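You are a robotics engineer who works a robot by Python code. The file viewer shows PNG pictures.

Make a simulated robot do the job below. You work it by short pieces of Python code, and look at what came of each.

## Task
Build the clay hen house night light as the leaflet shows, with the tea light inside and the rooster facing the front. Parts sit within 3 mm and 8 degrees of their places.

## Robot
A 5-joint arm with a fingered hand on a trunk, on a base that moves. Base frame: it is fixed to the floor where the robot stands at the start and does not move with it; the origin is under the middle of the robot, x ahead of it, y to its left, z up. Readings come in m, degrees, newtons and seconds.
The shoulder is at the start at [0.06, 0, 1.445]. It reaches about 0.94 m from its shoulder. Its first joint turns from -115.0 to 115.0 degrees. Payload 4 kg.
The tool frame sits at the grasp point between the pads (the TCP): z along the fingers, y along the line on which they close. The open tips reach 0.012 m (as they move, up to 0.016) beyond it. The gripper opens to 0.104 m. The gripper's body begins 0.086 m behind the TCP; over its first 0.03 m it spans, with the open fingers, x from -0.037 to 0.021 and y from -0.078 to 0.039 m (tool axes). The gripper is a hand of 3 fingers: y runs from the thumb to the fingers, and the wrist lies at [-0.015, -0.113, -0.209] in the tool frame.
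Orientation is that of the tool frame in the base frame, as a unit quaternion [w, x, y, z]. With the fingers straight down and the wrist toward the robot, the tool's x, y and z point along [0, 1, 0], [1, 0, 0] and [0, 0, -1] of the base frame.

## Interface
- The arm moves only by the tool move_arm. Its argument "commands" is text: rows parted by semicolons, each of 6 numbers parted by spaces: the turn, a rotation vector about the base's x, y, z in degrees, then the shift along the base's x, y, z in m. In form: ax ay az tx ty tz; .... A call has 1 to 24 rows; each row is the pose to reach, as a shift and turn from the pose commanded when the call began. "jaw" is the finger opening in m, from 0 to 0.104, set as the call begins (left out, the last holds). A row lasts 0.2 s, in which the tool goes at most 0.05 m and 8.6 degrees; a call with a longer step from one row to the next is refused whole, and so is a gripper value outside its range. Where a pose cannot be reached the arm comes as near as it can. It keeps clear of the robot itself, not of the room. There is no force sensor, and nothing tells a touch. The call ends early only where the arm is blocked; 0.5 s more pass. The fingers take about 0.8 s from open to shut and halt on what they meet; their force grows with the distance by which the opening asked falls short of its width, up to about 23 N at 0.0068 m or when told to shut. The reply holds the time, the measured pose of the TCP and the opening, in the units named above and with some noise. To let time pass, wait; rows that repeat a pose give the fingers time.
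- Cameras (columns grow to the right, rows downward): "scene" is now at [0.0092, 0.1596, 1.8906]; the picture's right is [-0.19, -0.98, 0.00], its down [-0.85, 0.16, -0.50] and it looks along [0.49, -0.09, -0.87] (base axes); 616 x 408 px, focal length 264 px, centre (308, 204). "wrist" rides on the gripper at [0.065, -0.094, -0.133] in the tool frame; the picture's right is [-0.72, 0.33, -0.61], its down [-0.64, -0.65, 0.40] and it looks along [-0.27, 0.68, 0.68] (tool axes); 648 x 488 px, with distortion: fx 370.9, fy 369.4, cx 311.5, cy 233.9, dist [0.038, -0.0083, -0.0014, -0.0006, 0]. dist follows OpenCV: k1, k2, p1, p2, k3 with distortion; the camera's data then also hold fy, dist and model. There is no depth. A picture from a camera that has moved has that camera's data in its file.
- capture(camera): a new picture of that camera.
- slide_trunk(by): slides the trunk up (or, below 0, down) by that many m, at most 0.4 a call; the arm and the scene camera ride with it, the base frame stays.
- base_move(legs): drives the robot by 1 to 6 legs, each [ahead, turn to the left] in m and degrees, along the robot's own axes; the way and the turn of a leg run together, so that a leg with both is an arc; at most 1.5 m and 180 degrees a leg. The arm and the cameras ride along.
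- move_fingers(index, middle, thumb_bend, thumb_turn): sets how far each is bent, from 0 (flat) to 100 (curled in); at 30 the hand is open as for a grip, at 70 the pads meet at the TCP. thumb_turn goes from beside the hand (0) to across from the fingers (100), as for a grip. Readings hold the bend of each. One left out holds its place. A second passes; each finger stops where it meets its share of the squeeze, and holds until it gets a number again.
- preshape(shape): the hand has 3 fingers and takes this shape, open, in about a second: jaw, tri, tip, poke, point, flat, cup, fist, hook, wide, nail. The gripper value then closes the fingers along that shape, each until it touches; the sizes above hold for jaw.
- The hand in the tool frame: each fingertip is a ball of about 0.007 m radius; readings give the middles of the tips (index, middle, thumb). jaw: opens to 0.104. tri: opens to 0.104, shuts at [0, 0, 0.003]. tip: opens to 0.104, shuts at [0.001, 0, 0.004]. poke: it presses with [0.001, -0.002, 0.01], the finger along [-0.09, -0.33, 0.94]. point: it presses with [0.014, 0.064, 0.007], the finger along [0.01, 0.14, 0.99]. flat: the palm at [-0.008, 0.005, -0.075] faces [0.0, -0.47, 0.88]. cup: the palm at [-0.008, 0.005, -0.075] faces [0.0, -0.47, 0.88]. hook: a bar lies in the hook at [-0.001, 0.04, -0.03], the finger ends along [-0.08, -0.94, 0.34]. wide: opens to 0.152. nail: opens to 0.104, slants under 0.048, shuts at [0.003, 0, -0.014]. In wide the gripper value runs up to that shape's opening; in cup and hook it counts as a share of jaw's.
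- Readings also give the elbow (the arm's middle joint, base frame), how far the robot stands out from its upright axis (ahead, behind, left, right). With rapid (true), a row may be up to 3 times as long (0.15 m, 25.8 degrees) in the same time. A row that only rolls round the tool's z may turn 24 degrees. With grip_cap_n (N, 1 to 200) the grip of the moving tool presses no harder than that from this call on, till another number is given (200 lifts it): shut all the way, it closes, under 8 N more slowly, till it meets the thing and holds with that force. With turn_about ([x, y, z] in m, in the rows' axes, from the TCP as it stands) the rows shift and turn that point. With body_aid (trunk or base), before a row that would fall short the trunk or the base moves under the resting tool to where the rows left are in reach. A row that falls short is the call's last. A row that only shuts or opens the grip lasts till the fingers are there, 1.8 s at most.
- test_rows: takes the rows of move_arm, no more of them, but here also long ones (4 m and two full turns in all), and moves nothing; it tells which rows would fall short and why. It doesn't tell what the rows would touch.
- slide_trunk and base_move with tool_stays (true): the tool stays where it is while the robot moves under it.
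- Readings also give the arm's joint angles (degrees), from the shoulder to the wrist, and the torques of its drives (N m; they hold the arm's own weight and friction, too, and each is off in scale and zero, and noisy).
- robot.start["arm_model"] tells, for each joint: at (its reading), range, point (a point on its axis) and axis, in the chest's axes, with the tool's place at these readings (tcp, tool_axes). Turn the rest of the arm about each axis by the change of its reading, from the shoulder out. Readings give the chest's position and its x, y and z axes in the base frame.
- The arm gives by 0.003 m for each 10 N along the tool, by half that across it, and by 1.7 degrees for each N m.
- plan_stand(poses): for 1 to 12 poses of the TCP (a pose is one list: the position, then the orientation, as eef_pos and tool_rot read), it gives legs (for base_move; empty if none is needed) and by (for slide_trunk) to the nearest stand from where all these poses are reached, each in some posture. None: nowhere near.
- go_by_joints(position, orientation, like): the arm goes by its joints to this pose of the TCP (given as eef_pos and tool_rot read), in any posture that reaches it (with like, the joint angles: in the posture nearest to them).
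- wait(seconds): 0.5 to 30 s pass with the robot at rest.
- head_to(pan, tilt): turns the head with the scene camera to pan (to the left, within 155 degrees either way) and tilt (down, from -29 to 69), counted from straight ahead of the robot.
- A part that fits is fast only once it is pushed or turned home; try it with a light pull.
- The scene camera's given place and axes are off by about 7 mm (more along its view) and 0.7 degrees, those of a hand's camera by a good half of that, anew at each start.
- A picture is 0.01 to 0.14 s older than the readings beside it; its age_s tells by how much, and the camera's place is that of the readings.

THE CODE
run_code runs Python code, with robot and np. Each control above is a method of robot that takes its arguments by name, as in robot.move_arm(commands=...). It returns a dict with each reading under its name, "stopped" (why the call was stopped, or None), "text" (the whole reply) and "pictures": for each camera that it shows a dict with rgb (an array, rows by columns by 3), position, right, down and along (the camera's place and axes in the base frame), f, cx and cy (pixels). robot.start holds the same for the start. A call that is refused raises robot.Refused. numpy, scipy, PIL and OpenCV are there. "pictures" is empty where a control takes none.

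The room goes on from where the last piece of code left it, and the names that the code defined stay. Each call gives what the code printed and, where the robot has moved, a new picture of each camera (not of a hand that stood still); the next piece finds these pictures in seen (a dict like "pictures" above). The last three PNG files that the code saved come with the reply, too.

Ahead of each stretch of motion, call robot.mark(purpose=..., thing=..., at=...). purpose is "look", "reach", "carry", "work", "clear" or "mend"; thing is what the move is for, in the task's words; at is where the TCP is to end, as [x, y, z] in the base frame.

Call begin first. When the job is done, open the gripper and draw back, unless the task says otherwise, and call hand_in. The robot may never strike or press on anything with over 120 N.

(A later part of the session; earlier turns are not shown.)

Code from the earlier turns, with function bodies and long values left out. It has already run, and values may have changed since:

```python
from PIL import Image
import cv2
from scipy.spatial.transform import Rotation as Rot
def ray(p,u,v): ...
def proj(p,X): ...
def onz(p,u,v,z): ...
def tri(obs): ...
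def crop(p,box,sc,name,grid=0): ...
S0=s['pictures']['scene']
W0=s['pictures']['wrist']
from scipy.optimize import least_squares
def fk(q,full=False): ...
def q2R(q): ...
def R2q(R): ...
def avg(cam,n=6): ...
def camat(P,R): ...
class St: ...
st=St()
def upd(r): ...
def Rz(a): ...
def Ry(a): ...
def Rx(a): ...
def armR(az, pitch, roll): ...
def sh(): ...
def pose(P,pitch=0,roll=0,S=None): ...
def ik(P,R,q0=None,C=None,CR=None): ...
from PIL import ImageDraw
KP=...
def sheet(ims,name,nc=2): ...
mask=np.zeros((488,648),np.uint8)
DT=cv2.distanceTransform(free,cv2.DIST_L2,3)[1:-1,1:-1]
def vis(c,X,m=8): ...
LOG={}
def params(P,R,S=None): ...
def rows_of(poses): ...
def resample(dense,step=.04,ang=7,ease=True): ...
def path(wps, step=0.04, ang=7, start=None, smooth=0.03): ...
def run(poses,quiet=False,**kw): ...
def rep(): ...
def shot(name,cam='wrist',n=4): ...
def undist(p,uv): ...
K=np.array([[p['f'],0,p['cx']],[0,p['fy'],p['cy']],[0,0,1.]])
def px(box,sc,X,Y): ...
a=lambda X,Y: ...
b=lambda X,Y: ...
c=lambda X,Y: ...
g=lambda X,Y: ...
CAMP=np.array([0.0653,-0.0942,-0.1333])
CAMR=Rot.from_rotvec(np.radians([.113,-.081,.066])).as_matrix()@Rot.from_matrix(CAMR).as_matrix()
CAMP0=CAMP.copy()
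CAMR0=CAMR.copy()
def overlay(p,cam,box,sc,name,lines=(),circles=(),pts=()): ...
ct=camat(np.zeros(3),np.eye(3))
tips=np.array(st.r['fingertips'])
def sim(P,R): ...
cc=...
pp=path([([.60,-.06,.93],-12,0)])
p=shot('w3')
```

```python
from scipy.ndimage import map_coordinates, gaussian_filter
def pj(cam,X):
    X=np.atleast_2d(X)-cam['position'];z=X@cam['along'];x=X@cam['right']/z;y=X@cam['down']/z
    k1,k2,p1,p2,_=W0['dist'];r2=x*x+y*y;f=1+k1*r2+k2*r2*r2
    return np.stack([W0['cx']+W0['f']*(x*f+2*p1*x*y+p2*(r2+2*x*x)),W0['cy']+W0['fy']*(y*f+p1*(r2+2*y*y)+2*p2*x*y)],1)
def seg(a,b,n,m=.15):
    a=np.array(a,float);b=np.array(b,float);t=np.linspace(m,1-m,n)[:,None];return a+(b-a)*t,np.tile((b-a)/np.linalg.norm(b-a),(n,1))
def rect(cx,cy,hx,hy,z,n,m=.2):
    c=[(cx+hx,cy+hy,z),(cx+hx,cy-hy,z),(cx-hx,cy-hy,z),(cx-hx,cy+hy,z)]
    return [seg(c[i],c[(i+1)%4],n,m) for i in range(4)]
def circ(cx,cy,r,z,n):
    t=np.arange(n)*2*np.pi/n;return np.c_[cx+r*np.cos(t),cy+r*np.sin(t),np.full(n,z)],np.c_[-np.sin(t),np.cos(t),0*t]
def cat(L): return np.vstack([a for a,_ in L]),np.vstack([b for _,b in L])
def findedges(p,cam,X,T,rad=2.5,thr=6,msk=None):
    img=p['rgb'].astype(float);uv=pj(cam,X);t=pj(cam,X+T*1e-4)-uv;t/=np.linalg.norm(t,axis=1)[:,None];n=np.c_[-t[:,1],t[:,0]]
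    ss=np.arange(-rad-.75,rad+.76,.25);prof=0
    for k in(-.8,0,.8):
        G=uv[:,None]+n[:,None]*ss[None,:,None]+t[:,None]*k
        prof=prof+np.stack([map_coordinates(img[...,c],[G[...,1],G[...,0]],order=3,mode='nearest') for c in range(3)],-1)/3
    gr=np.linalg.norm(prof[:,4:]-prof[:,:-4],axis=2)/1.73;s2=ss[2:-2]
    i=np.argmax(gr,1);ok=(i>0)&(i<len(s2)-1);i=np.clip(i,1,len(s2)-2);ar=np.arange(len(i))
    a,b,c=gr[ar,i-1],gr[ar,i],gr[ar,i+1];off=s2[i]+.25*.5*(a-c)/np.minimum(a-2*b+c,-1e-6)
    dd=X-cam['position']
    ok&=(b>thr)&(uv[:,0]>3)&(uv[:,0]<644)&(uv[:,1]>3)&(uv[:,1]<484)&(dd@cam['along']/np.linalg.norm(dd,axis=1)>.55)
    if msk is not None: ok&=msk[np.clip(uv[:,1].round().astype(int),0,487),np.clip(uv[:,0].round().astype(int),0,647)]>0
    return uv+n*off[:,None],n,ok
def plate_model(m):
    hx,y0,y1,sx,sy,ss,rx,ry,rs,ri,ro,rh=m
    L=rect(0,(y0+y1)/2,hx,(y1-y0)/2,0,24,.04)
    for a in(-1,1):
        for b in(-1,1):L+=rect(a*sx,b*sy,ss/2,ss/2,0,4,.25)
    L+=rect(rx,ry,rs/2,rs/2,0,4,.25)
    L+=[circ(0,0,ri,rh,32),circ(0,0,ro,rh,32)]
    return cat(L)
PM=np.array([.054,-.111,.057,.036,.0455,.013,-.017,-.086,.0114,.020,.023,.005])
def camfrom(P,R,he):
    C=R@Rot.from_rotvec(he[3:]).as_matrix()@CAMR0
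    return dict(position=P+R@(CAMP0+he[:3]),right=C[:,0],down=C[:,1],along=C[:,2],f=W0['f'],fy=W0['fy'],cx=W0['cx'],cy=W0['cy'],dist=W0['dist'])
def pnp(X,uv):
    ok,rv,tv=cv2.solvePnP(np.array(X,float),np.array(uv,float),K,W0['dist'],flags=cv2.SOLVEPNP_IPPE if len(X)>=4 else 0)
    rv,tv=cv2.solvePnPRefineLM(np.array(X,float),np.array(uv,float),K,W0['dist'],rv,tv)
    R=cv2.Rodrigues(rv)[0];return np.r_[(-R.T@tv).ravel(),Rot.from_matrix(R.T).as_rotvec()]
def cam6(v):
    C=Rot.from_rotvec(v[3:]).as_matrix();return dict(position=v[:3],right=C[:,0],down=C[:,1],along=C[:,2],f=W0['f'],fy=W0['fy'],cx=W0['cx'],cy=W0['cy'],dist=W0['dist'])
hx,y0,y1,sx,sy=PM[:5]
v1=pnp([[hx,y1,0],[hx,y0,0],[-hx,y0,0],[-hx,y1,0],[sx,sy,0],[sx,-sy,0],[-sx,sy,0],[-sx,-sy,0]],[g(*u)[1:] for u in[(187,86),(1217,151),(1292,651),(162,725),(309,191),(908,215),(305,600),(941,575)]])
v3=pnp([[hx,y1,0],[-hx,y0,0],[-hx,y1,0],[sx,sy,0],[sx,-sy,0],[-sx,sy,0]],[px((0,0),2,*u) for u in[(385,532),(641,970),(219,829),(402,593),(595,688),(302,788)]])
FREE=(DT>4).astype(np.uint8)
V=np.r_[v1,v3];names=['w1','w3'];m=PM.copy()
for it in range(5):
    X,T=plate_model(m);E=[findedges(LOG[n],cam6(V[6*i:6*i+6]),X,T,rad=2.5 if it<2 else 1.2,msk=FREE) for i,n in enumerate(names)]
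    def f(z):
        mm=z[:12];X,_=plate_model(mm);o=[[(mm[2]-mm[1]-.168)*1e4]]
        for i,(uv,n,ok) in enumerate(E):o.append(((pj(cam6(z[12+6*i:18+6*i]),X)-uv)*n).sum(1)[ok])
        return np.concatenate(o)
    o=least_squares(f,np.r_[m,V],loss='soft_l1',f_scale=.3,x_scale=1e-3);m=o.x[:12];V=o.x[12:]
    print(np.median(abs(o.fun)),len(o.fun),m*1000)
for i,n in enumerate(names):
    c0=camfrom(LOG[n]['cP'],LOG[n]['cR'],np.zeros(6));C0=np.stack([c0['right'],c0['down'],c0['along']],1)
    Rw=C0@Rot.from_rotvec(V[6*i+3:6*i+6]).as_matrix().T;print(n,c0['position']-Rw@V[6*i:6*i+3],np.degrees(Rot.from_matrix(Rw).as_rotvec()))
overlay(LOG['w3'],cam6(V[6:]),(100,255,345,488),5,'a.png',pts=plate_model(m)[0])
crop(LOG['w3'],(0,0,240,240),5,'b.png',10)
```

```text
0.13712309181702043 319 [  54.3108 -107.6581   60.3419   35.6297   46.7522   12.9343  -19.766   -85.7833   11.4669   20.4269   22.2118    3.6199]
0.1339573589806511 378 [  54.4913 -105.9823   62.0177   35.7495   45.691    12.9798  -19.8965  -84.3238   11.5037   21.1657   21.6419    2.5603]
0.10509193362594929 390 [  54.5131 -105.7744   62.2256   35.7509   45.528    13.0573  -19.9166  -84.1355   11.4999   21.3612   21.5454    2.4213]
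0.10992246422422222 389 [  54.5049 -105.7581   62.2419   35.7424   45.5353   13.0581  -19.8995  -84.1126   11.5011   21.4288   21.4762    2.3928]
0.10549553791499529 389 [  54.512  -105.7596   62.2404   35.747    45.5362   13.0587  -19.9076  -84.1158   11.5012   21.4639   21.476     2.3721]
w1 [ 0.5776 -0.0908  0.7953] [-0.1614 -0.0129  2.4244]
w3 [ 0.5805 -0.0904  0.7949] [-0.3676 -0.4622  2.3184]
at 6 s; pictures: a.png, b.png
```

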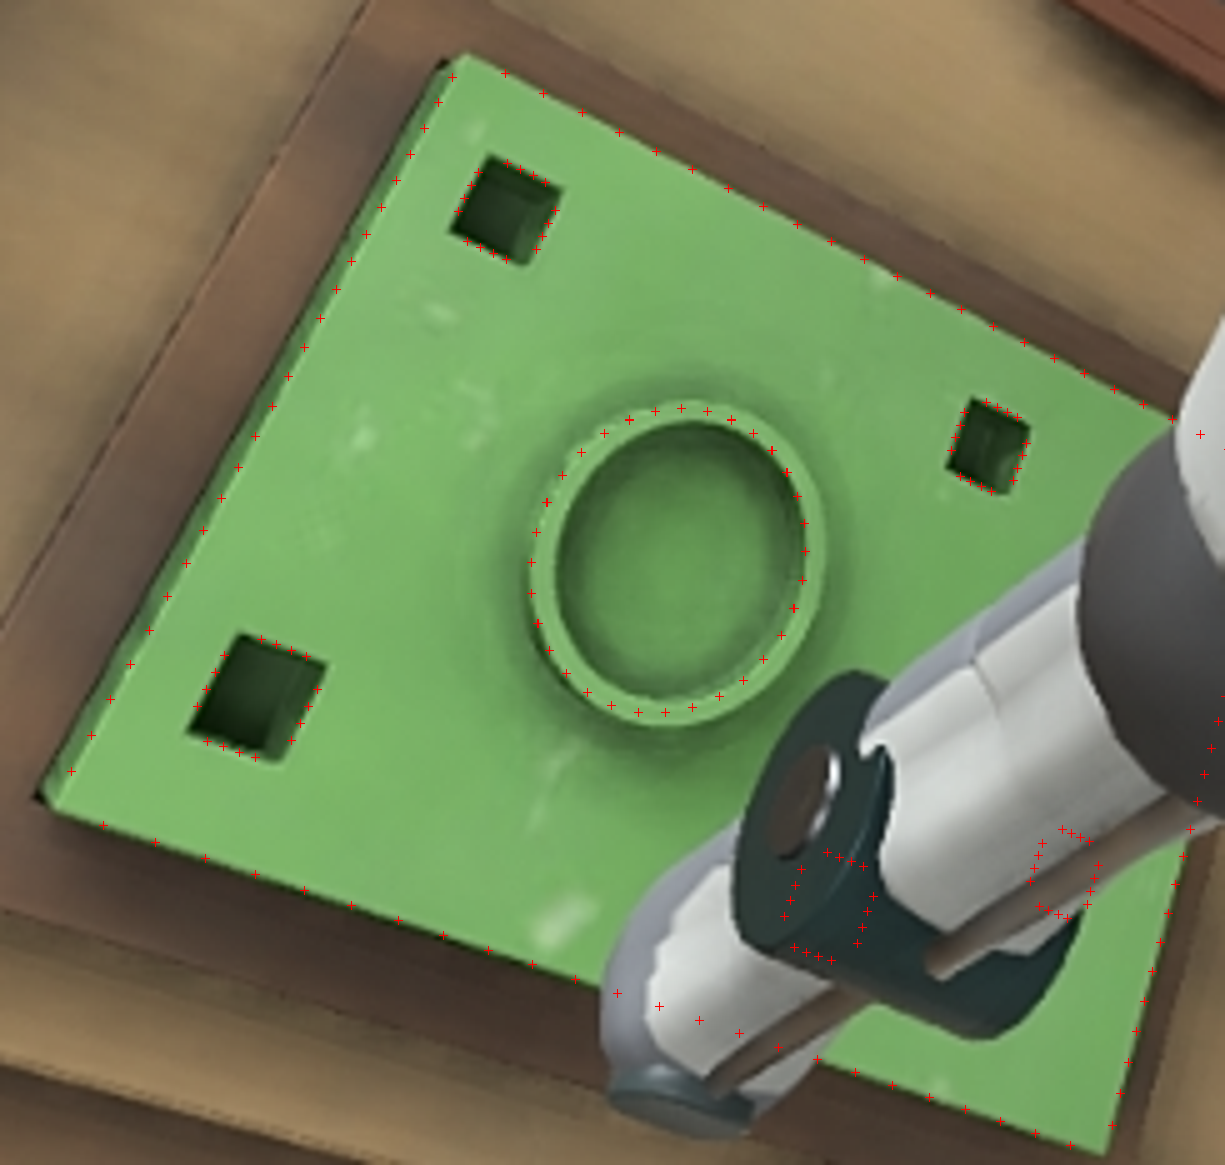

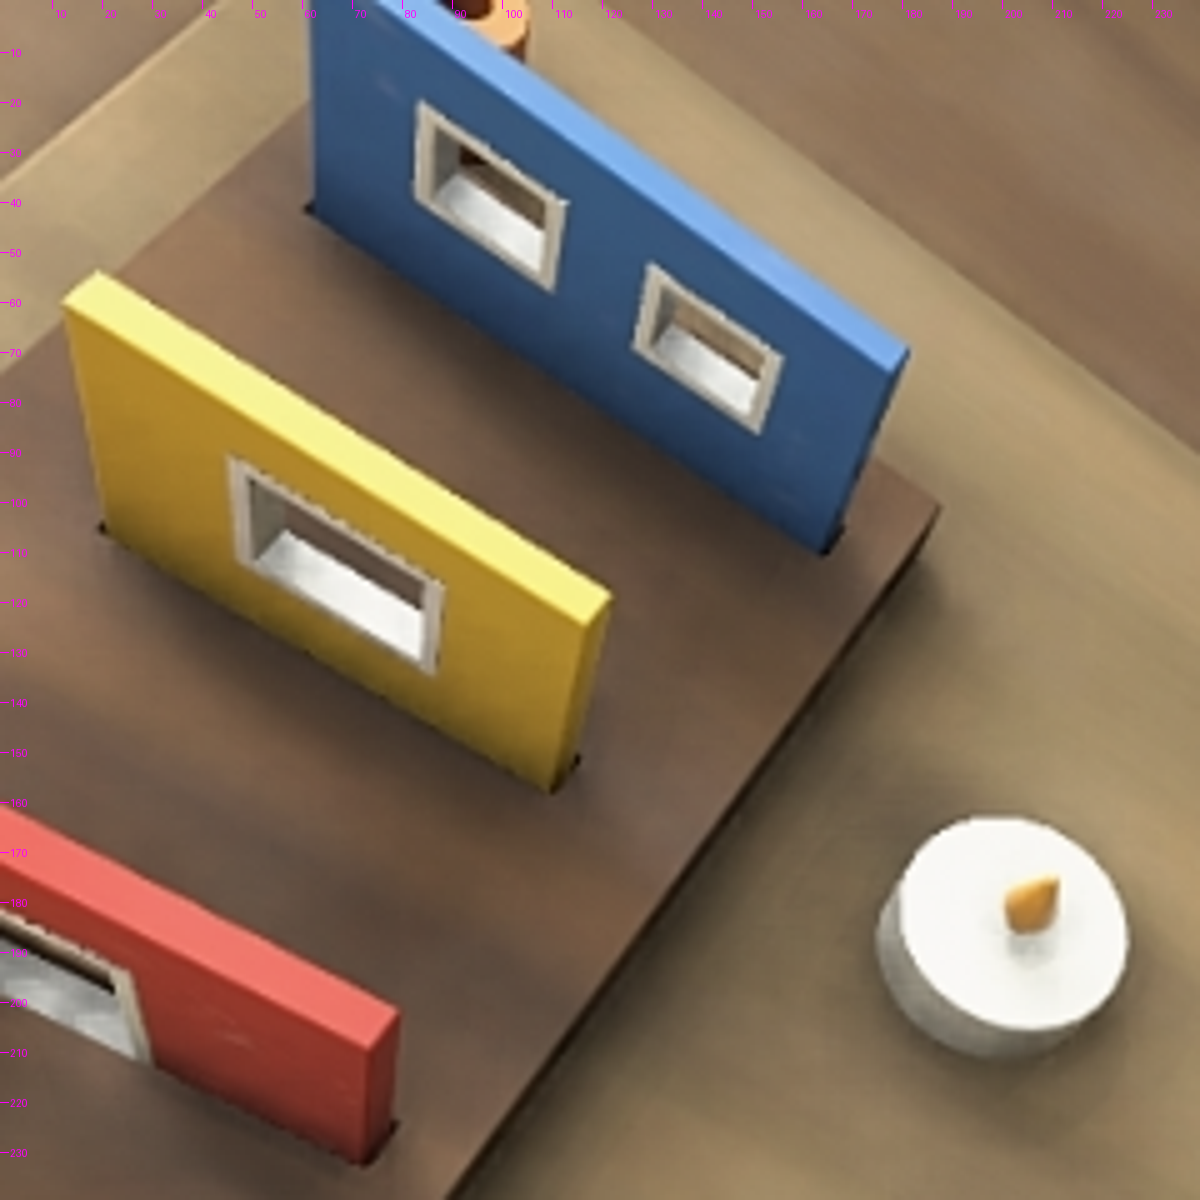

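```python
m[9:]=[.020,.023,.005];PM=m.copy()
def W(pose4,X,T=None):
    R=Rz(np.degrees(pose4[3]));return (X@R.T+pose4[:3]) if T is None else (X@R.T+pose4[:3],T@R.T)
# point tracks
PTS={}
a=lambda X,Y:('w1',*px((235,85),9,X,Y)); b=lambda X,Y:('w2',*px((105,310),4,X,Y)); c=lambda X,Y:('w1',*px((0,60),5,X,Y));d=lambda X,Y:('w3',*px((0,0),2,X,Y));e2=lambda X,Y:('w2',*px((0,0),2,X,Y));e1=lambda X,Y:('w1',*px((0,0),2,X,Y))
PTS=dict(CtFL=[a(422,780),b(925,527)],CtFR=[a(542,785),b(991,510)],CbFL=[a(253,1005),b(798,686)],
 DtFL=[a(862,820),b(1167,465)],DtFR=[a(962,825),b(1217,452)],DtBR=[a(928,722),b(1173,384)],DbFL=[a(660,1022),b(1037,612)],
 rFL=[c(716,408),b(68,514),d(615,499)],rRL=[c(720,148),b(90,197)],rBL=[c(690,80),b(50,108),d(676,347)],hFL=[c(852,162),b(243,178)],hFR=[c(1072,197),b(468,158)],hBL=[c(848,117),b(234,130)],
 head=[a(462,185),b(798,95)],brd=[a(690,205),b(875,56)],rack=[a(612,257),b(858,102)],rackFR=[a(828,1088),b(1138,622),d(924,842)],
 lf=[e1(161,50),e2(96,578),d(626,197)],lf2=[e1(467,123),e2(461,585)],flame=[c(80,250),('w3',*px((0,0),5,1058,878))])
TIPOBS=[(np.array([0.006,0.0582,0.0031]),(329.0,224.4)),(np.array([-0.0115,0.059,0.0044]),(349.2,243.8))]
def tea_model(t):
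    x,y,z,r,h=t;return cat([circ(x,y,r,z,40),circ(x,y,r,z-h,40)])
def bundle(views,he,pl,m,tea,iters=3):
    dv=np.zeros((len(views),6));keys=list(PTS)
    cams=lambda he,dv:{n:camfrom(LOG[n]['cP']+dv[i,:3],Rot.from_rotvec(dv[i,3:]).as_matrix()@LOG[n]['cR'],he) for i,n in enumerate(views)}
    C=cams(he,dv);XP=np.array([tri([(C[n],u,v) for n,u,v in PTS[k]])[0] for k in keys])
    CC={'w1':W(pl,V[None,0:3])[0]}
    for it in range(iters):
        C=cams(he,dv);E={};ET={}
        for n in views:
            if n in PV:
                c=C[n] if it else PV[n](pl)
                E[n]=findedges(LOG[n],c,*W(pl,*plate_model(m)),rad=1.5 if it==0 else 1.2,msk=FREE)
            if n in('w1','w3') and it>0:
                X,T=tea_model(tea);uv,nn,ok=findedges(LOG[n],C[n],X,T,rad=2.5 if it==1 else 1.2,msk=FREE)
                out=(X-np.r_[tea[:2],0])[:,:2];ok[40:]&=((out*(C[n]['position']-X)[:,:2]).sum(1)>.0005)[40:];ET[n]=uv,nn,ok
        def un(z): return z[:6],z[6:10],z[10:22],z[22:27],z[27:27+dv.size].reshape(-1,6),z[27+dv.size:].reshape(-1,3)
        def f(z):
            he,pl,m,te,d_,XP=un(z);C=cams(he,d_);o=[he[:3]/.003,he[3:]/.005,(d_[:,:3]/.0006).ravel(),(d_[:,3:]/.002).ravel(),(te-tea)/.02]
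            X=W(pl,plate_model(m)[0])
            for n,(uv,nn,ok) in E.items():o.append(((pj(C[n],X)-uv)*nn).sum(1)[ok]/.4)
            for n,(uv,nn,ok) in ET.items():o.append(((pj(C[n],tea_model(te)[0])-uv)*nn).sum(1)[ok]/.6)
            for k,X in zip(keys,XP):
                for n,u,v in PTS[k]:o.append((pj(C[n],X)[0]-[u,v])/.6)
            c=camfrom(np.zeros(3),np.eye(3),he)
            for X,u in TIPOBS:o.append((pj(c,X)[0]-u)/.8)
            return np.concatenate(o)
        o=least_squares(f,np.r_[he,pl,m,tea,dv.ravel(),XP.ravel()],loss='soft_l1',f_scale=1.5,x_scale=1e-3)
        he,pl,m,tea,dv,XP=un(o.x)
        if it==0: 
            C=cams(he,dv);X=tri([(C['w1'],16.5,121.8),(C['w3'],*px((0,0),5,1013,922))]);print(X);tea=np.r_[X[0],.019,.015]
    cov=np.linalg.inv(o.jac.T@o.jac);sd=np.sqrt(np.diag(cov))
    print('he',he[:3]*1000,np.degrees(he[3:]),'sd',sd[:3]*1000,np.degrees(sd[3:6]));print('pl',pl[:3],np.degrees(pl[3]),sd[6:9]*1000);print('m',m*1000,sd[10]*1000);print('tea',tea);print(dv[:,:3]*1000,np.degrees(dv[:,3:]))
    return he,pl,m,tea,cams(he,dv),dict(zip(keys,XP))
def mk(v):
    def f(pl):
        R=Rz(np.degrees(pl[3]));return cam6(np.r_[R@v[:3]+pl[:3],Rot.from_matrix(R@Rot.from_rotvec(v[3:]).as_matrix()).as_rotvec()])
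    return f
PV={'w1':mk(V[:6]),'w3':mk(V[6:])}
HE,PL,PM,TEA,CAMS,XP=bundle(['w1','w2','w3'],np.zeros(6),np.array([.579,-.0906,.795,np.radians(2.37)]),PM,np.array([.696,0,.787,.019,.015]),4)
for k,v in XP.items():print(k,v,np.round([np.linalg.norm(pj(CAMS[n],v)[0]-[u,w]) for n,u,w in PTS[k]],1))
overlay(LOG['w3'],CAMS['w3'],(160,150,300,410),5,'a.png',pts=np.vstack([W(PL,plate_model(PM)[0]),tea_model(TEA)[0]]))
```

```text
(array([0.6988, 0.0026, 0.789 ]), [4.5807127769091873e-05, 4.5807127769044636e-05])
he [ 1.7757  1.6415 -0.0656] [0.2243 0.1565 0.1162] sd [0.8479 1.2984 1.1742] [0.1295 0.1224 0.1627]
pl [ 0.5811 -0.0893  0.7916] 2.2049154561936604 [1.354  1.2471 2.4669]
m [  54.9664 -106.6679   62.8606   36.0441   45.9982   13.1794  -20.0733  -84.8904   11.5939   19.6868   22.9208    6.8125] 0.2910375818545987
tea [0.7002 0.0019 0.787  0.0191 0.0158]
[[ 0.1255 -0.0778  0.3264]
 [ 0.1866  0.242   0.057 ]
 [-0.3266 -0.1586 -0.3976]] [[ 0.0548  0.0247 -0.0906]
 [-0.026   0.0109  0.0129]
 [ 0.0122  0.      0.0377]]
CtFL [ 0.6377 -0.2547  0.8497] [0.2 0.1]
CtFR [ 0.6382 -0.2717  0.8505] [0.3 0.2]
CbFL [ 0.6389 -0.2553  0.7872] [0.1 0. ]
DtFL [ 0.6404 -0.3247  0.8499] [0.2 0.1]
DtFR [ 0.6413 -0.3419  0.8499] [0.2 0.1]
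DtBR [ 0.6578 -0.3392  0.8514] [0.2 0.1]
DbFL [ 0.6398 -0.3223  0.7911] [0. 0.]
rFL [ 0.7077 -0.114   0.7765] [0.4 1.3 1.2]
rRL [ 0.7548 -0.1117  0.8134] [0.2 0.1]
rBL [ 0.8064 -0.1094  0.782 ] [0.1 0.5 0.3]
hFL [ 0.7483 -0.1392  0.8254] [0.4 0.3]
hFR [ 0.7514 -0.1908  0.8259] [0.2 0.1]
hBL [ 0.7622 -0.1387  0.8249] [0. 0.]
head [ 0.7776 -0.2999  0.8175] [0.4 0.4]
brd [ 0.838  -0.3825  0.7689] [0.1 0.1]
rack [ 0.8011 -0.3482  0.7869] [0.2 0.2]
rackFR [ 0.6339 -0.3555  0.7857] [0.3 0.3 0.2]
lf [ 0.8734 -0.0464  0.7789] [0.5 0.9 0.4]
lf2 [ 0.8861 -0.246   0.7775] [0.3 0.3]
flame [0.701  0.0014 0.8056] [0.3 0.3]
at 6 s; pictures: a.png
```

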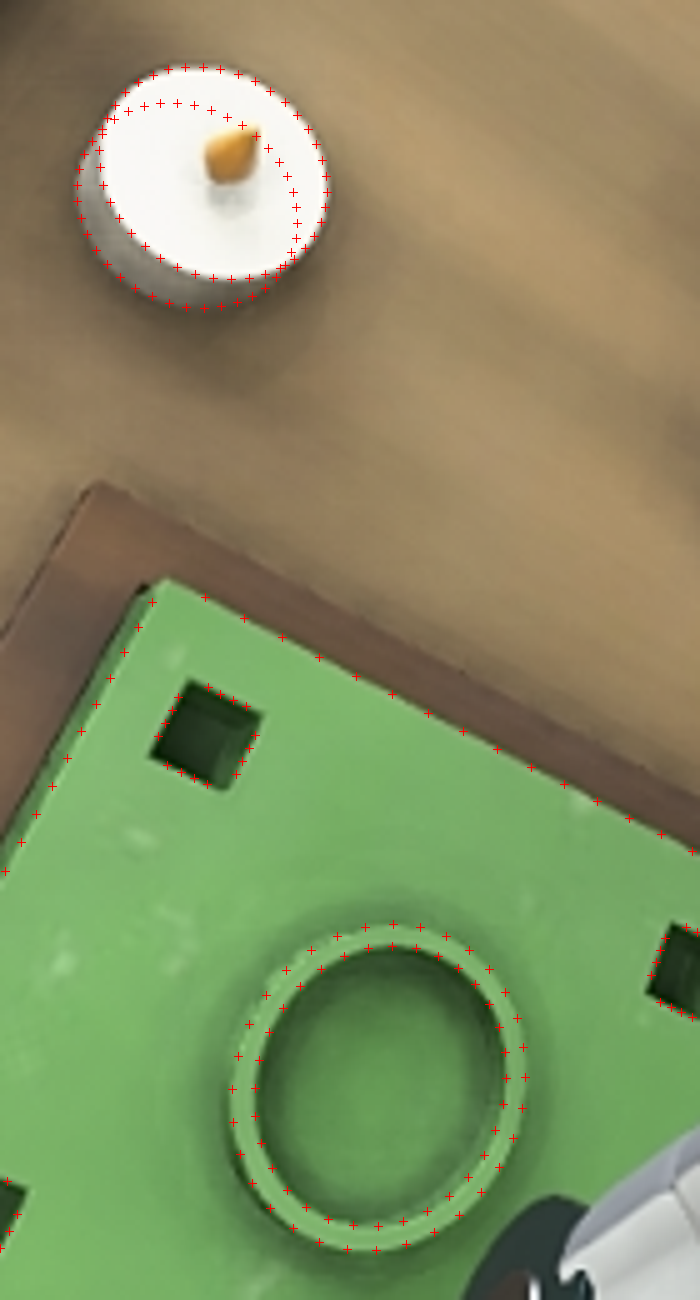

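```python
PM=np.array([.055,-.107,.063,.036,.046,.0132,-.020,-.085,.0116,.0197,.023,.007])
pp=path([([.700,.004,.87],0,0),([.700,.004,.825],0,0)])
r=run(pp,jaw=.056,grip_cap_n=10);print(r['fingertips'],r['bend'])
p=shot('w4');cam=camfrom(st.cP,st.cR,HE)
overlay(p,cam,(0,100,480,488),3,'a.png',pts=np.vstack([W(PL,plate_model(PM)[0]),tea_model(TEA)[0]]),circles=[(st.cP+st.cR@t,.007) for t in np.array(r['fingertips'])])
```

```text
t 7.7 P [0.6974 0.0034 0.8263] err mm [-2.6 -0.6  1.3] rot [ 0.    0.16 -0.18] w 0.0541 q [  1.1 103.5  47.8  -8.2   0.1] chest 1.4449
[[0.0061, 0.0341, 0.0043], [-0.0113, 0.035, 0.004], [0.0, -0.0342, 0.0032]] [49.0, 48.0, 50.0, 100.0]
at 8 s; pictures: scene, wrist, a.png
```

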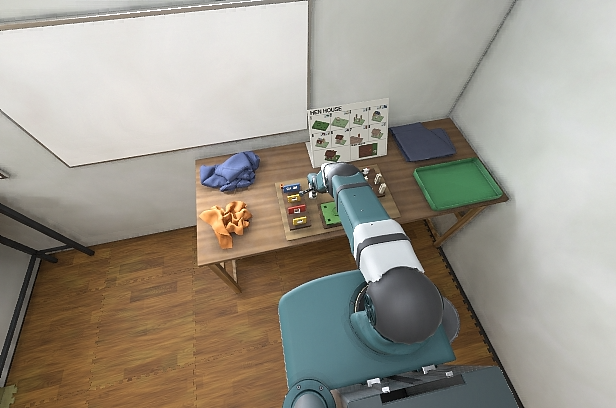

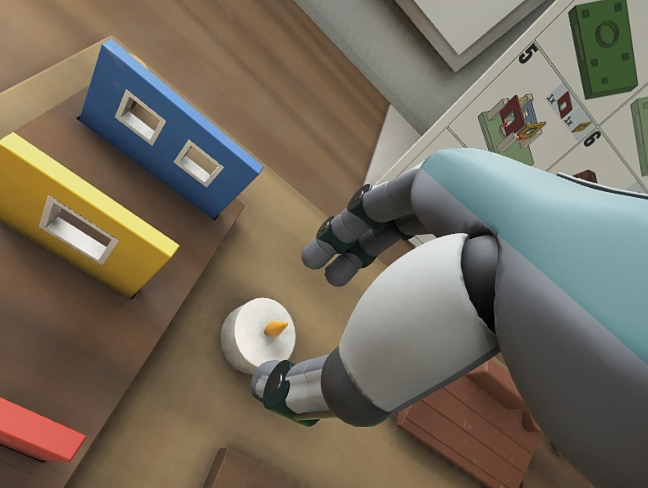

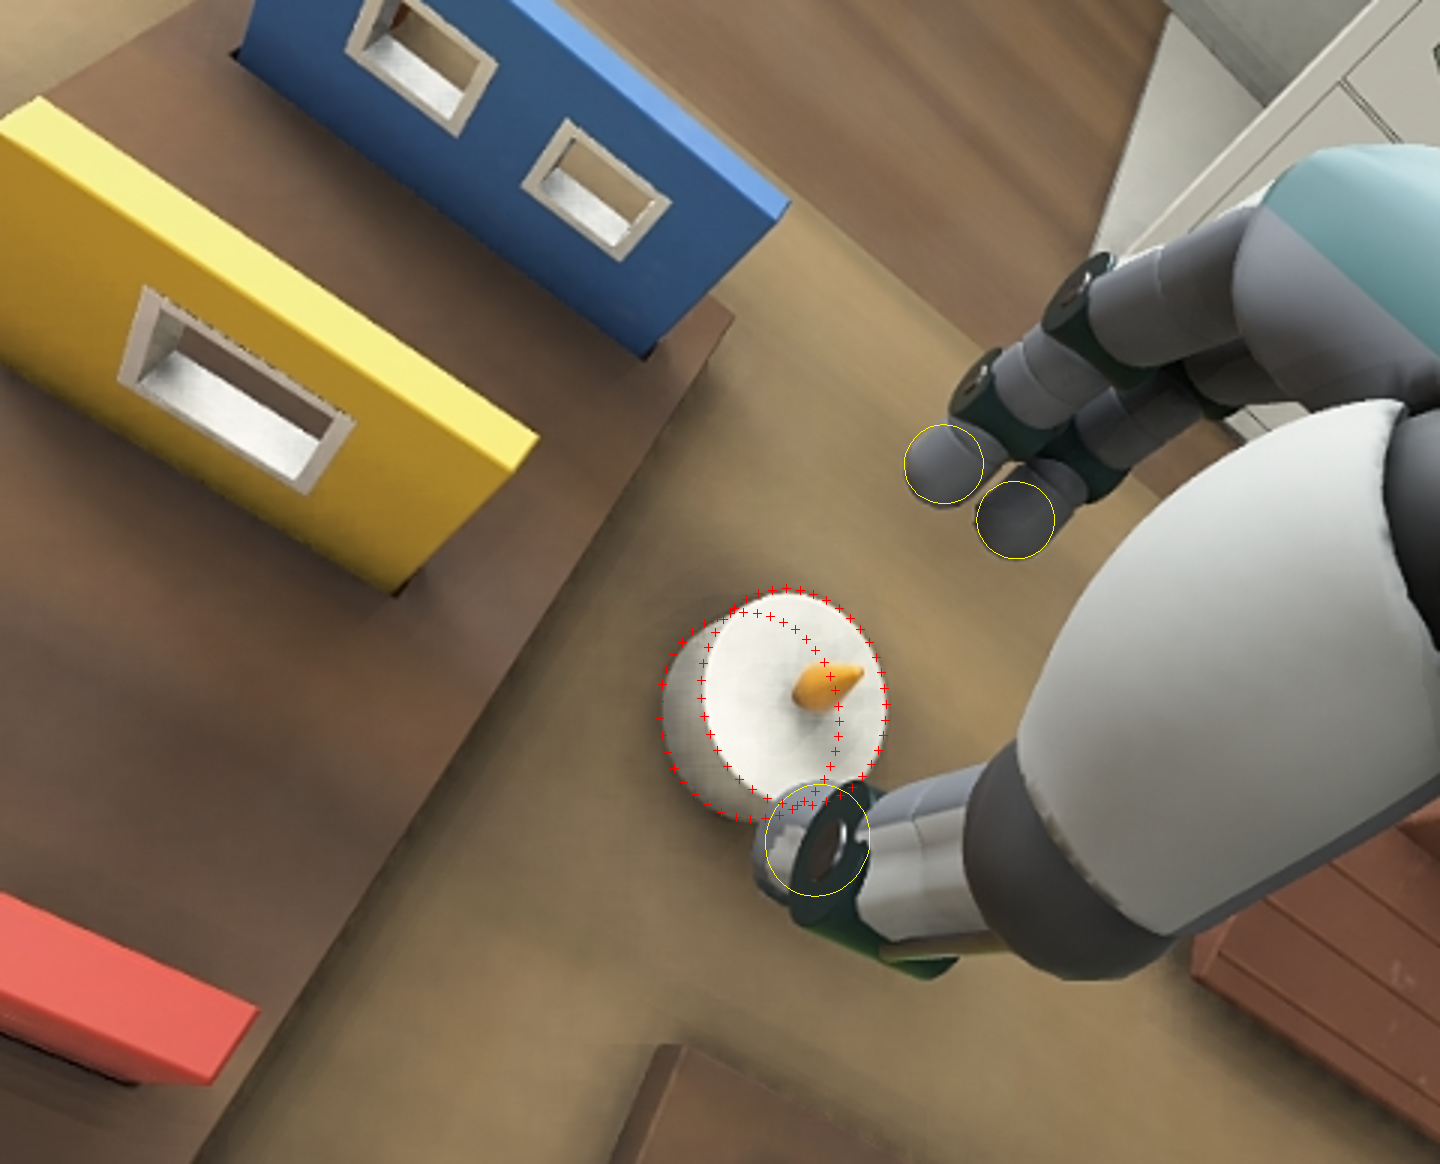

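```python
r=run(path([([.6998,.0038,.7868],0,0)],step=.025))
hold=lambda n=1:[(st.cP.copy(),st.cR.copy())]*n
r=run(hold(),jaw=0);print(r['fingertips'],r['bend'])
p=shot('w5');cam=camfrom(st.cP,st.cR,HE)
overlay(p,cam,(220,220,400,420),5,'a.png',pts=tea_model(TEA)[0],circles=[(st.cP+st.cR@t,.007) for t in np.array(r['fingertips'])])
```

```text
t 8.5 P [0.698  0.0034 0.7876] err mm [-1.8 -0.4  0.8] rot [ 0.    0.16 -0.16] w 0.0552 q [  1.1 115.4  29.6  -1.9   0. ] chest 1.4449
t 10.0 P [0.6981 0.0033 0.7876] err mm [-1.7 -0.5  0.8] rot [-0.   -0.   -0.16] w 0.0328 q [  1.1 115.3  29.9  -2.2   0. ] chest 1.4448
[[0.0061, 0.0222, 0.0039], [-0.0112, 0.021, 0.0041], [0.0002, -0.0244, 0.0028]] [59.0, 59.0, 56.0, 100.0]
at 10 s; pictures: scene, wrist, a.png
```

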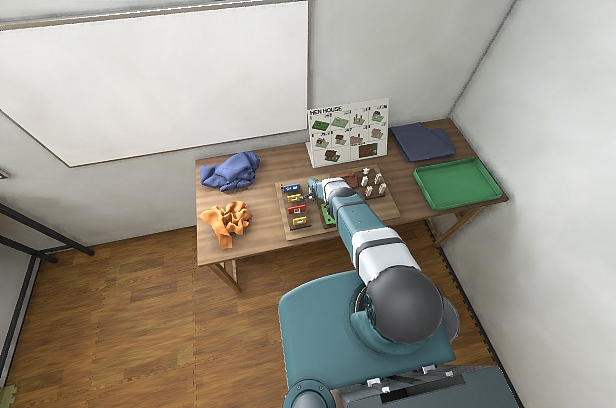

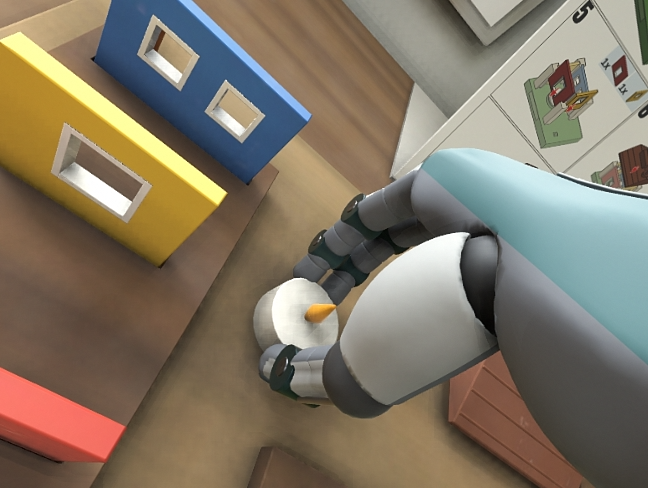

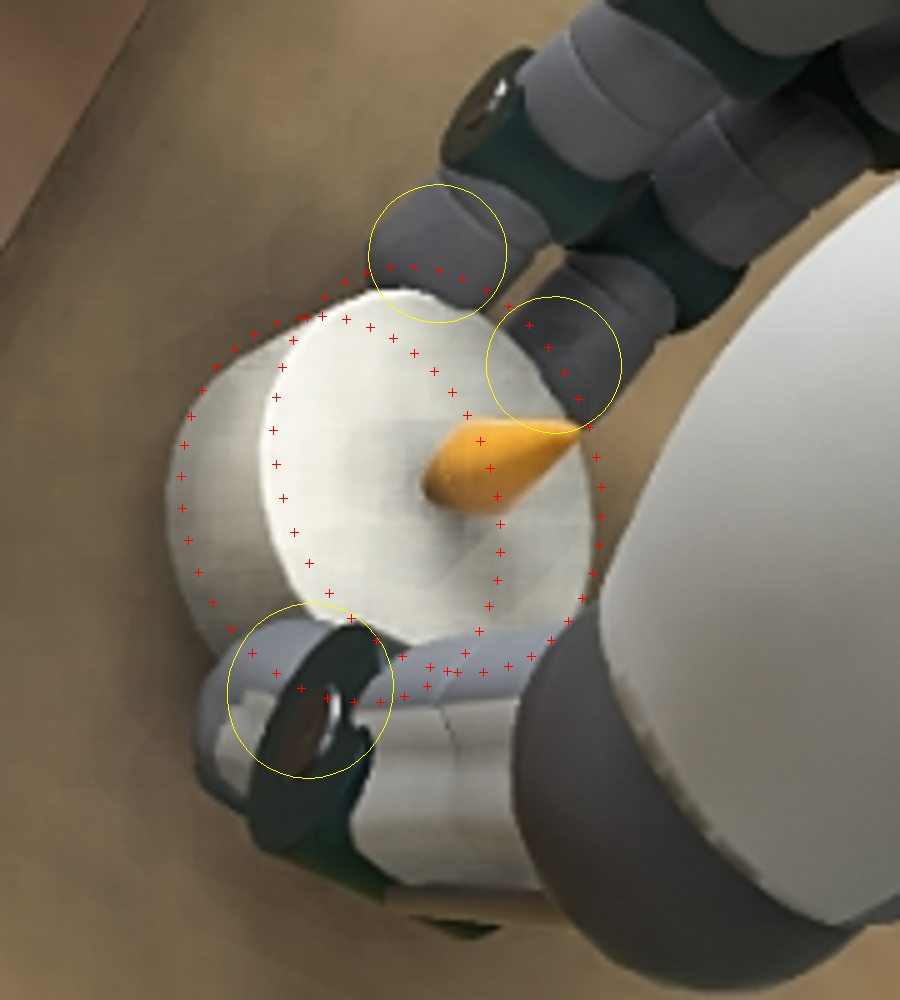

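```python
def handmask(p):
    return None
def fit_rigid(p,cam,X,T,R,t,prior,rad=(4,2.5,1.5,1.2),sel=None,thr=6,msk=None,sig=.4,selpx=None):
    # model points X,T in object frame; pose R,t; prior = sd of [dt(3), drot(3)] in the cam's world frame
    z=np.zeros(6);prior=np.array(prior,float)
    ap=lambda z:(Rot.from_rotvec(z[3:]).as_matrix()@R,t+z[:3])
    for ra in rad:
        R_,t_=ap(z);Xw=X@R_.T+t_;uv,n,ok=findedges(p,cam,Xw,T@R_.T,rad=ra,thr=thr,msk=msk)
        if sel is not None: ok&=sel(Xw,R_,t_) if callable(sel) else sel
        def f(z):
            R_,t_=ap(z);return np.r_[((pj(cam,X@R_.T+t_)-uv)*n).sum(1)[ok]/sig,z/prior]
        def rho(s):
            k=len(s)-6;a=np.vstack([np.log1p(s/4)*4,1/(1+s/4),-.25/(1+s/4)**2]);a[0,k:]=s[k:];a[1,k:]=1;a[2,k:]=0;return a
        o=least_squares(f,z,loss=rho if ra<3 else 'soft_l1',x_scale=prior.clip(0,1e-3));z=o.x
    sd=np.sqrt(np.diag(np.linalg.inv(o.jac.T@o.jac)))
    R_,t_=ap(z);print(' fit n',ok.sum(),'med px %.2f'%(np.median(abs(o.fun[:-6]))*sig),'d mm',(z[:3]*1000).round(2),'deg',np.degrees(z[3:]).round(2),'sd',(sd[:3]*1000).round(2),np.degrees(sd[3:]).round(2))
    return R_,t_,(X@R_.T+t_)[ok]
def polymask(polys):
    m_=np.ones((488,648),np.uint8)
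    for q in polys: cv2.fillPoly(m_,[np.array(q)],0)
    return m_
BODY=[(330,345),(385,258),(410,165),(450,144),(560,168),(648,190),(648,488),(590,488),(495,355),(390,422),(335,420)]
MT=polymask([BODY,[(256,362),(275,340),(335,340),(335,415),(280,400),(256,380)]])
Xt,Tt=tea_model([0,0,0,.019,.016])
def selt(Xw,R_,t_,cam=cam):
    ok=np.ones(80,bool);ok[40:]=(((Xw-t_)[:,:2]*(cam['position']-Xw)[:,:2]).sum(1)>.0004)[40:];return ok
R_,t_,P_=fit_rigid(p,cam,Xt,Tt,np.eye(3),TEA[:3]+[-.003,0,0],[.003,.003,.002,.02,.02,1e-4],sel=selt,msk=MT)
print(t_,st.cR.T@(t_-st.cP));teaT=st.cR.T@(t_-st.cP)
robot.mark(purpose='carry',thing='tea light',at=[.581,-.089,.809])
def tcp_for(Pobj,offT,pitch=0,roll=0):
    P=np.array(Pobj,float)
    for i in range(8):
        _,R=pose(P,pitch,roll);P=Pobj-R@offT
    return P
Pg=tcp_for(PL[:3]+[0,0,.016+.007+.010],teaT);print(Pg)
r=run(path([(st.cP+[0,0,.06],0,0),(Pg+[0,0,.025],0,0),(Pg,0,0)],step=.035));print(r['fingertips'])
p=shot('w6');cam=camfrom(st.cP,st.cR,HE)
overlay(p,cam,(60,150,460,488),3,'a.png',pts=np.vstack([W(PL,plate_model(PM)[0]),Xt+st.cP+st.cR@teaT]))
```

```text
fit n 36 med px 0.11 d mm [ 0.12  0.02 -0.22] deg [ 0.04 -0.16  0.  ] sd [0.27 0.16 0.41] [0.35 0.43 0.01]
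[0.6973 0.0019 0.7868] [-0.0019 -0.0025  0.    ]
[ 0.5839 -0.0878  0.8247]
t 12.0 P [ 0.5823 -0.0875  0.8253] err mm [-1.5746  0.3344  0.6458] rot [-0.13  0.34 -0.02] w 0.0306 q [ 11.1  94.3  78.5 -29.5  -0.1] chest 1.4448
[[0.0055, 0.0209, 0.0035], [-0.0112, 0.021, 0.0041], [0.0002, -0.0244, 0.0028]]
at 12 s; pictures: scene, wrist, a.png
```

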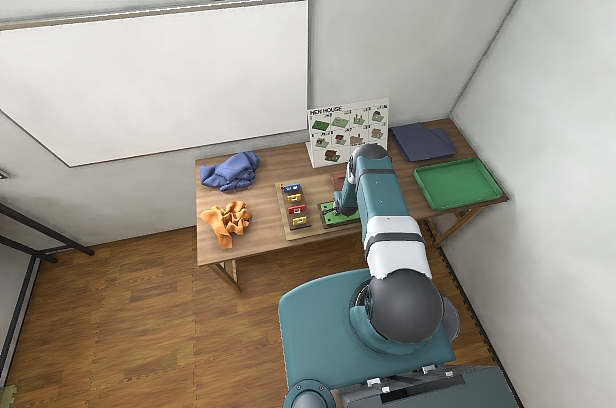

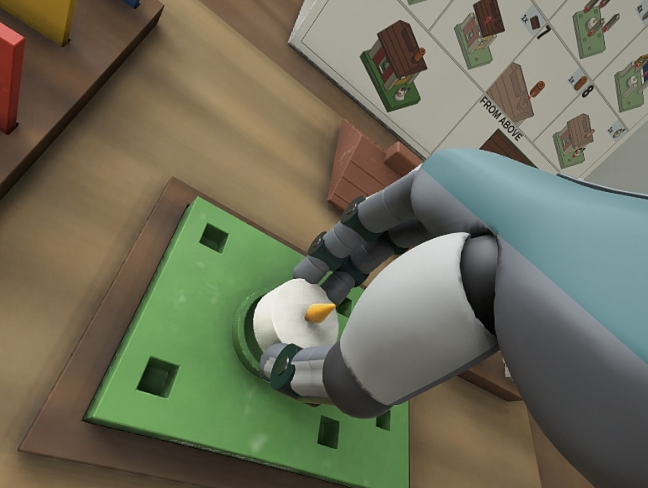

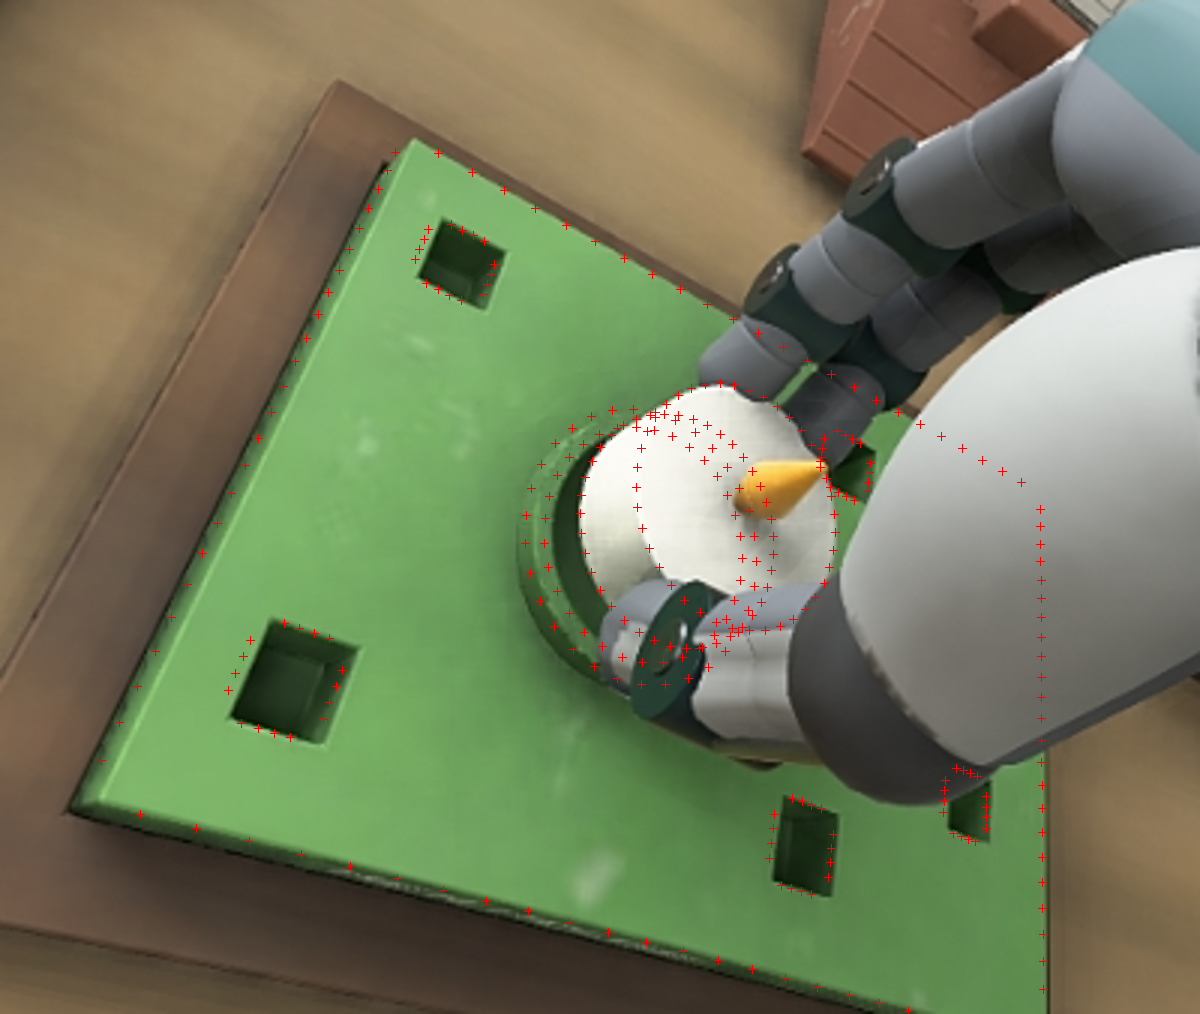

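```python
Xp,Tp=plate_model(PM)
MP=polymask([BODY,[(250,330),(255,295),(290,270),(305,230),(350,190),(420,160),(400,420),(310,412),(256,385)]])
Rp,tp,P_=fit_rigid(p,cam,Xp,Tp,Rz(np.degrees(PL[3])),PL[:3],[.003]*3+[.01]*3,msk=MP)
R_,t_,P2=fit_rigid(p,cam,Xt,Tt,np.eye(3),st.cP+st.cR@teaT,[.003,.003,.001,.02,.02,1e-4],sel=lambda a,b,c:selt(a,b,c,cam),msk=MT,rad=(2,1.2))
print(Rp.T@(t_-tp))
overlay(p,cam,(60,150,460,488),3,'a.png',pts=np.vstack([P_,P2]))
```

```text
fit n 127 med px 0.14 d mm [ 0.41 -1.63 -0.49] deg [-0.04 -0.51  0.08] sd [0.04 0.05 0.1 ] [0.07 0.12 0.03]
 fit n 28 med px 0.15 d mm [-0.28  0.15  0.17] deg [-1.06  0.84 -0.  ] sd [0.27 0.21 0.43] [0.45 0.53 0.01]
[-0.0003  0.0018  0.0337]
at 12 s; pictures: a.png
```

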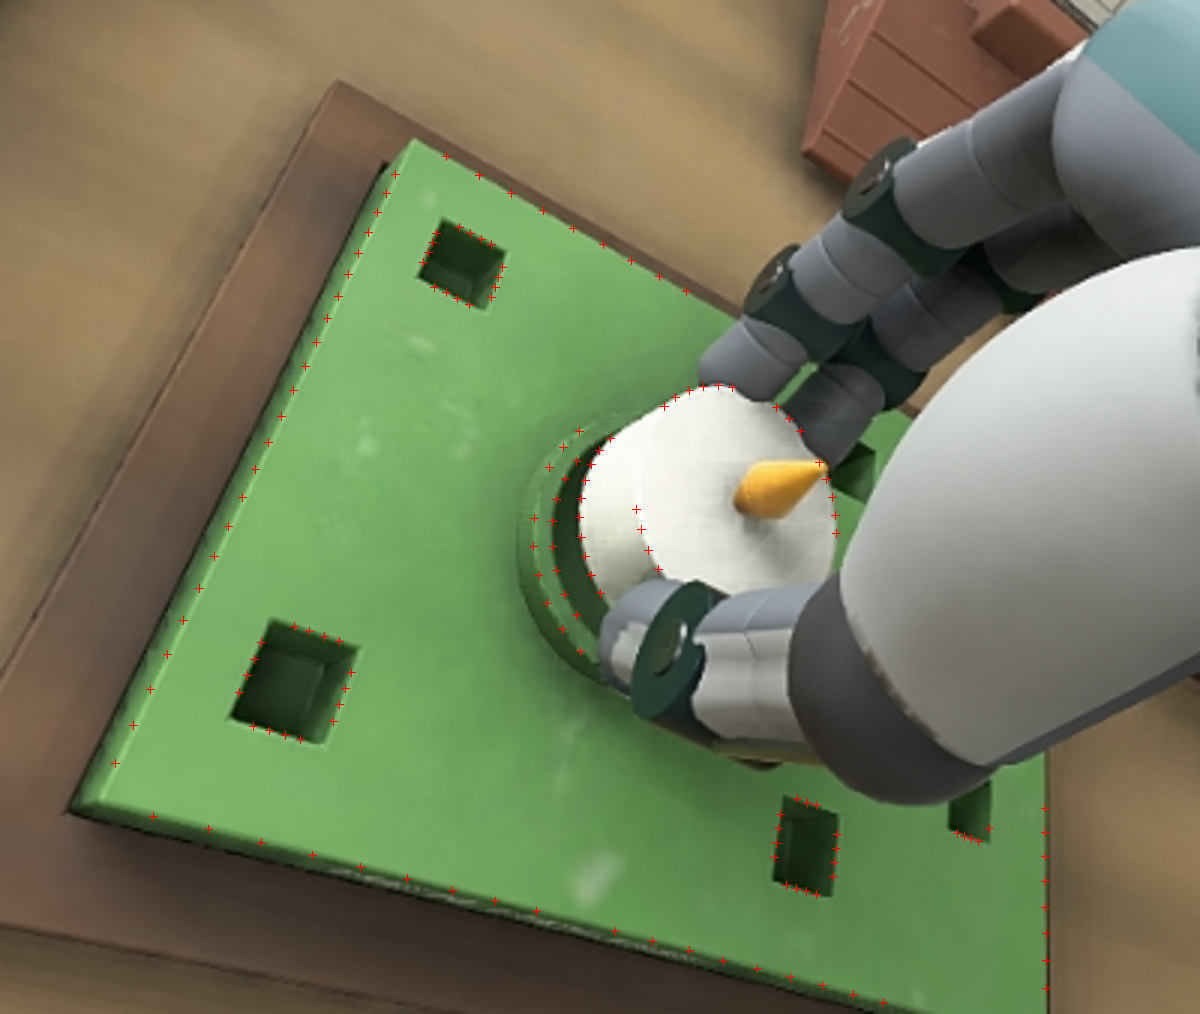

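```python
teaT=st.cR.T@(t_-st.cP)
r=run(path([(st.cP+[.0003,-.0018,-.008],0,0)]))
def teacheck(n):
    global p,cam
    p=shot(n);cam=camfrom(st.cP,st.cR,HE)
    Rp,tp,P_=fit_rigid(p,cam,Xp,Tp,Rz(np.degrees(PL[3])),PL[:3],[.003]*3+[.01]*3,msk=MP)
    R_,t_,P2=fit_rigid(p,cam,Xt,Tt,np.eye(3),st.cP+st.cR@teaT,[.003,.003,.001,.02,.02,1e-4],sel=lambda a,b,c:selt(a,b,c,cam),msk=MT,rad=(2,1.2))
    print(Rp.T@(t_-tp)*1000)
    overlay(p,cam,(200,230,380,420),5,'a.png',pts=np.vstack([P_,P2]))
teacheck('w7')
```

```text
t 12.7 P [ 0.5833 -0.0907  0.8166] err mm [-0.8746 -1.0656 -0.0542] rot [-0.    0.   -0.13] w 0.0306 q [ 11.4  95.9  76.7 -29.6  -0.1] chest 1.4448
 fit n 122 med px 0.15 d mm [ 0.44 -0.62 -0.43] deg [ 0.1  -0.11  0.15] sd [0.04 0.05 0.1 ] [0.07 0.12 0.03]
 fit n 29 med px 0.13 d mm [ 0.02 -0.01 -0.01] deg [-1.19  0.98  0.  ] sd [0.26 0.21 0.42] [0.41 0.52 0.01]
[-0.4074 -0.9692 25.5997]
at 13 s; pictures: scene, wrist, a.png
```

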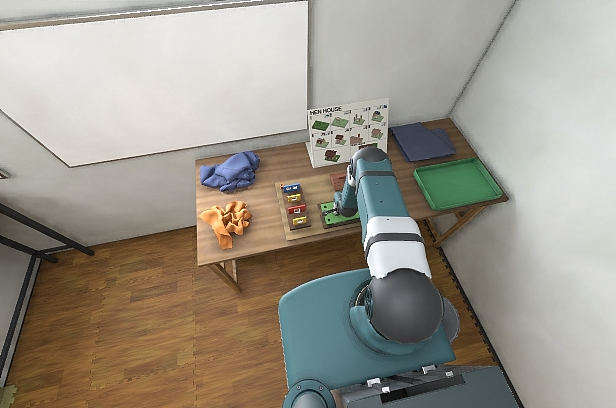

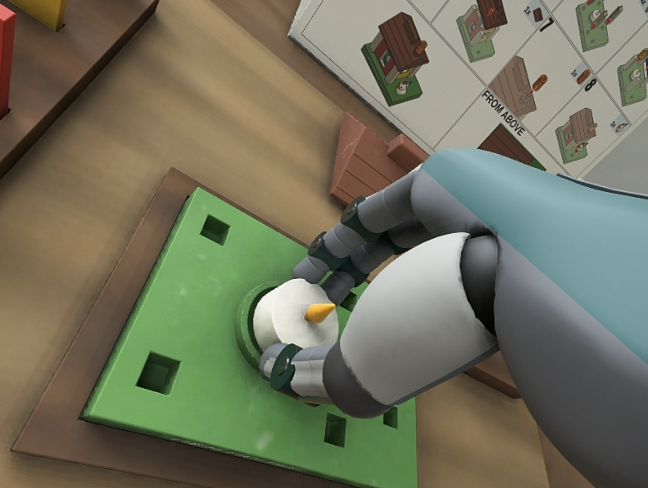

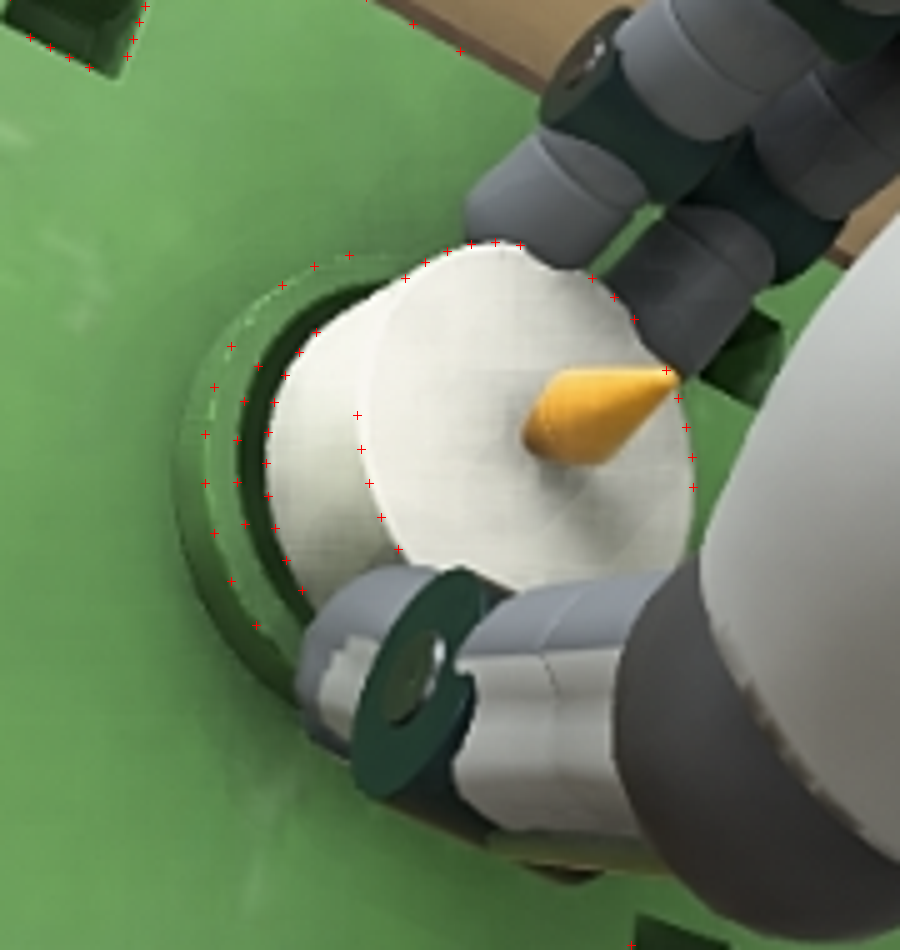

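```python
P1=st.cP+[.0005,.0009,-.001]
r=run([pose(P1),pose(P1+[0,0,-.003]),pose(P1+[0,0,-.0068])]);print(r['fingertips'])
teacheck('w8')
```

```text
t 13.5 P [ 0.5846 -0.0896  0.8097] err mm [-0.0746 -0.8656  0.8458] rot [-0.02 -0.16 -0.28] w 0.0307 q [ 11.3  97.3  74.8 -29.3   0. ] chest 1.4449
[[0.0055, 0.0209, 0.0035], [-0.0112, 0.021, 0.0041], [0.0002, -0.0244, 0.0028]]
 fit n 116 med px 0.14 d mm [-0.41 -0.89 -0.9 ] deg [ 0.03 -0.    0.23] sd [0.04 0.05 0.1 ] [0.07 0.12 0.03]
 fit n 24 med px 0.38 d mm [-1.61  1.22  2.15] deg [-0.5   1.53  0.  ] sd [0.45 0.36 0.67] [0.55 0.68 0.01]
[-0.626   1.408  20.4129]
at 14 s; pictures: scene, wrist, a.png
```

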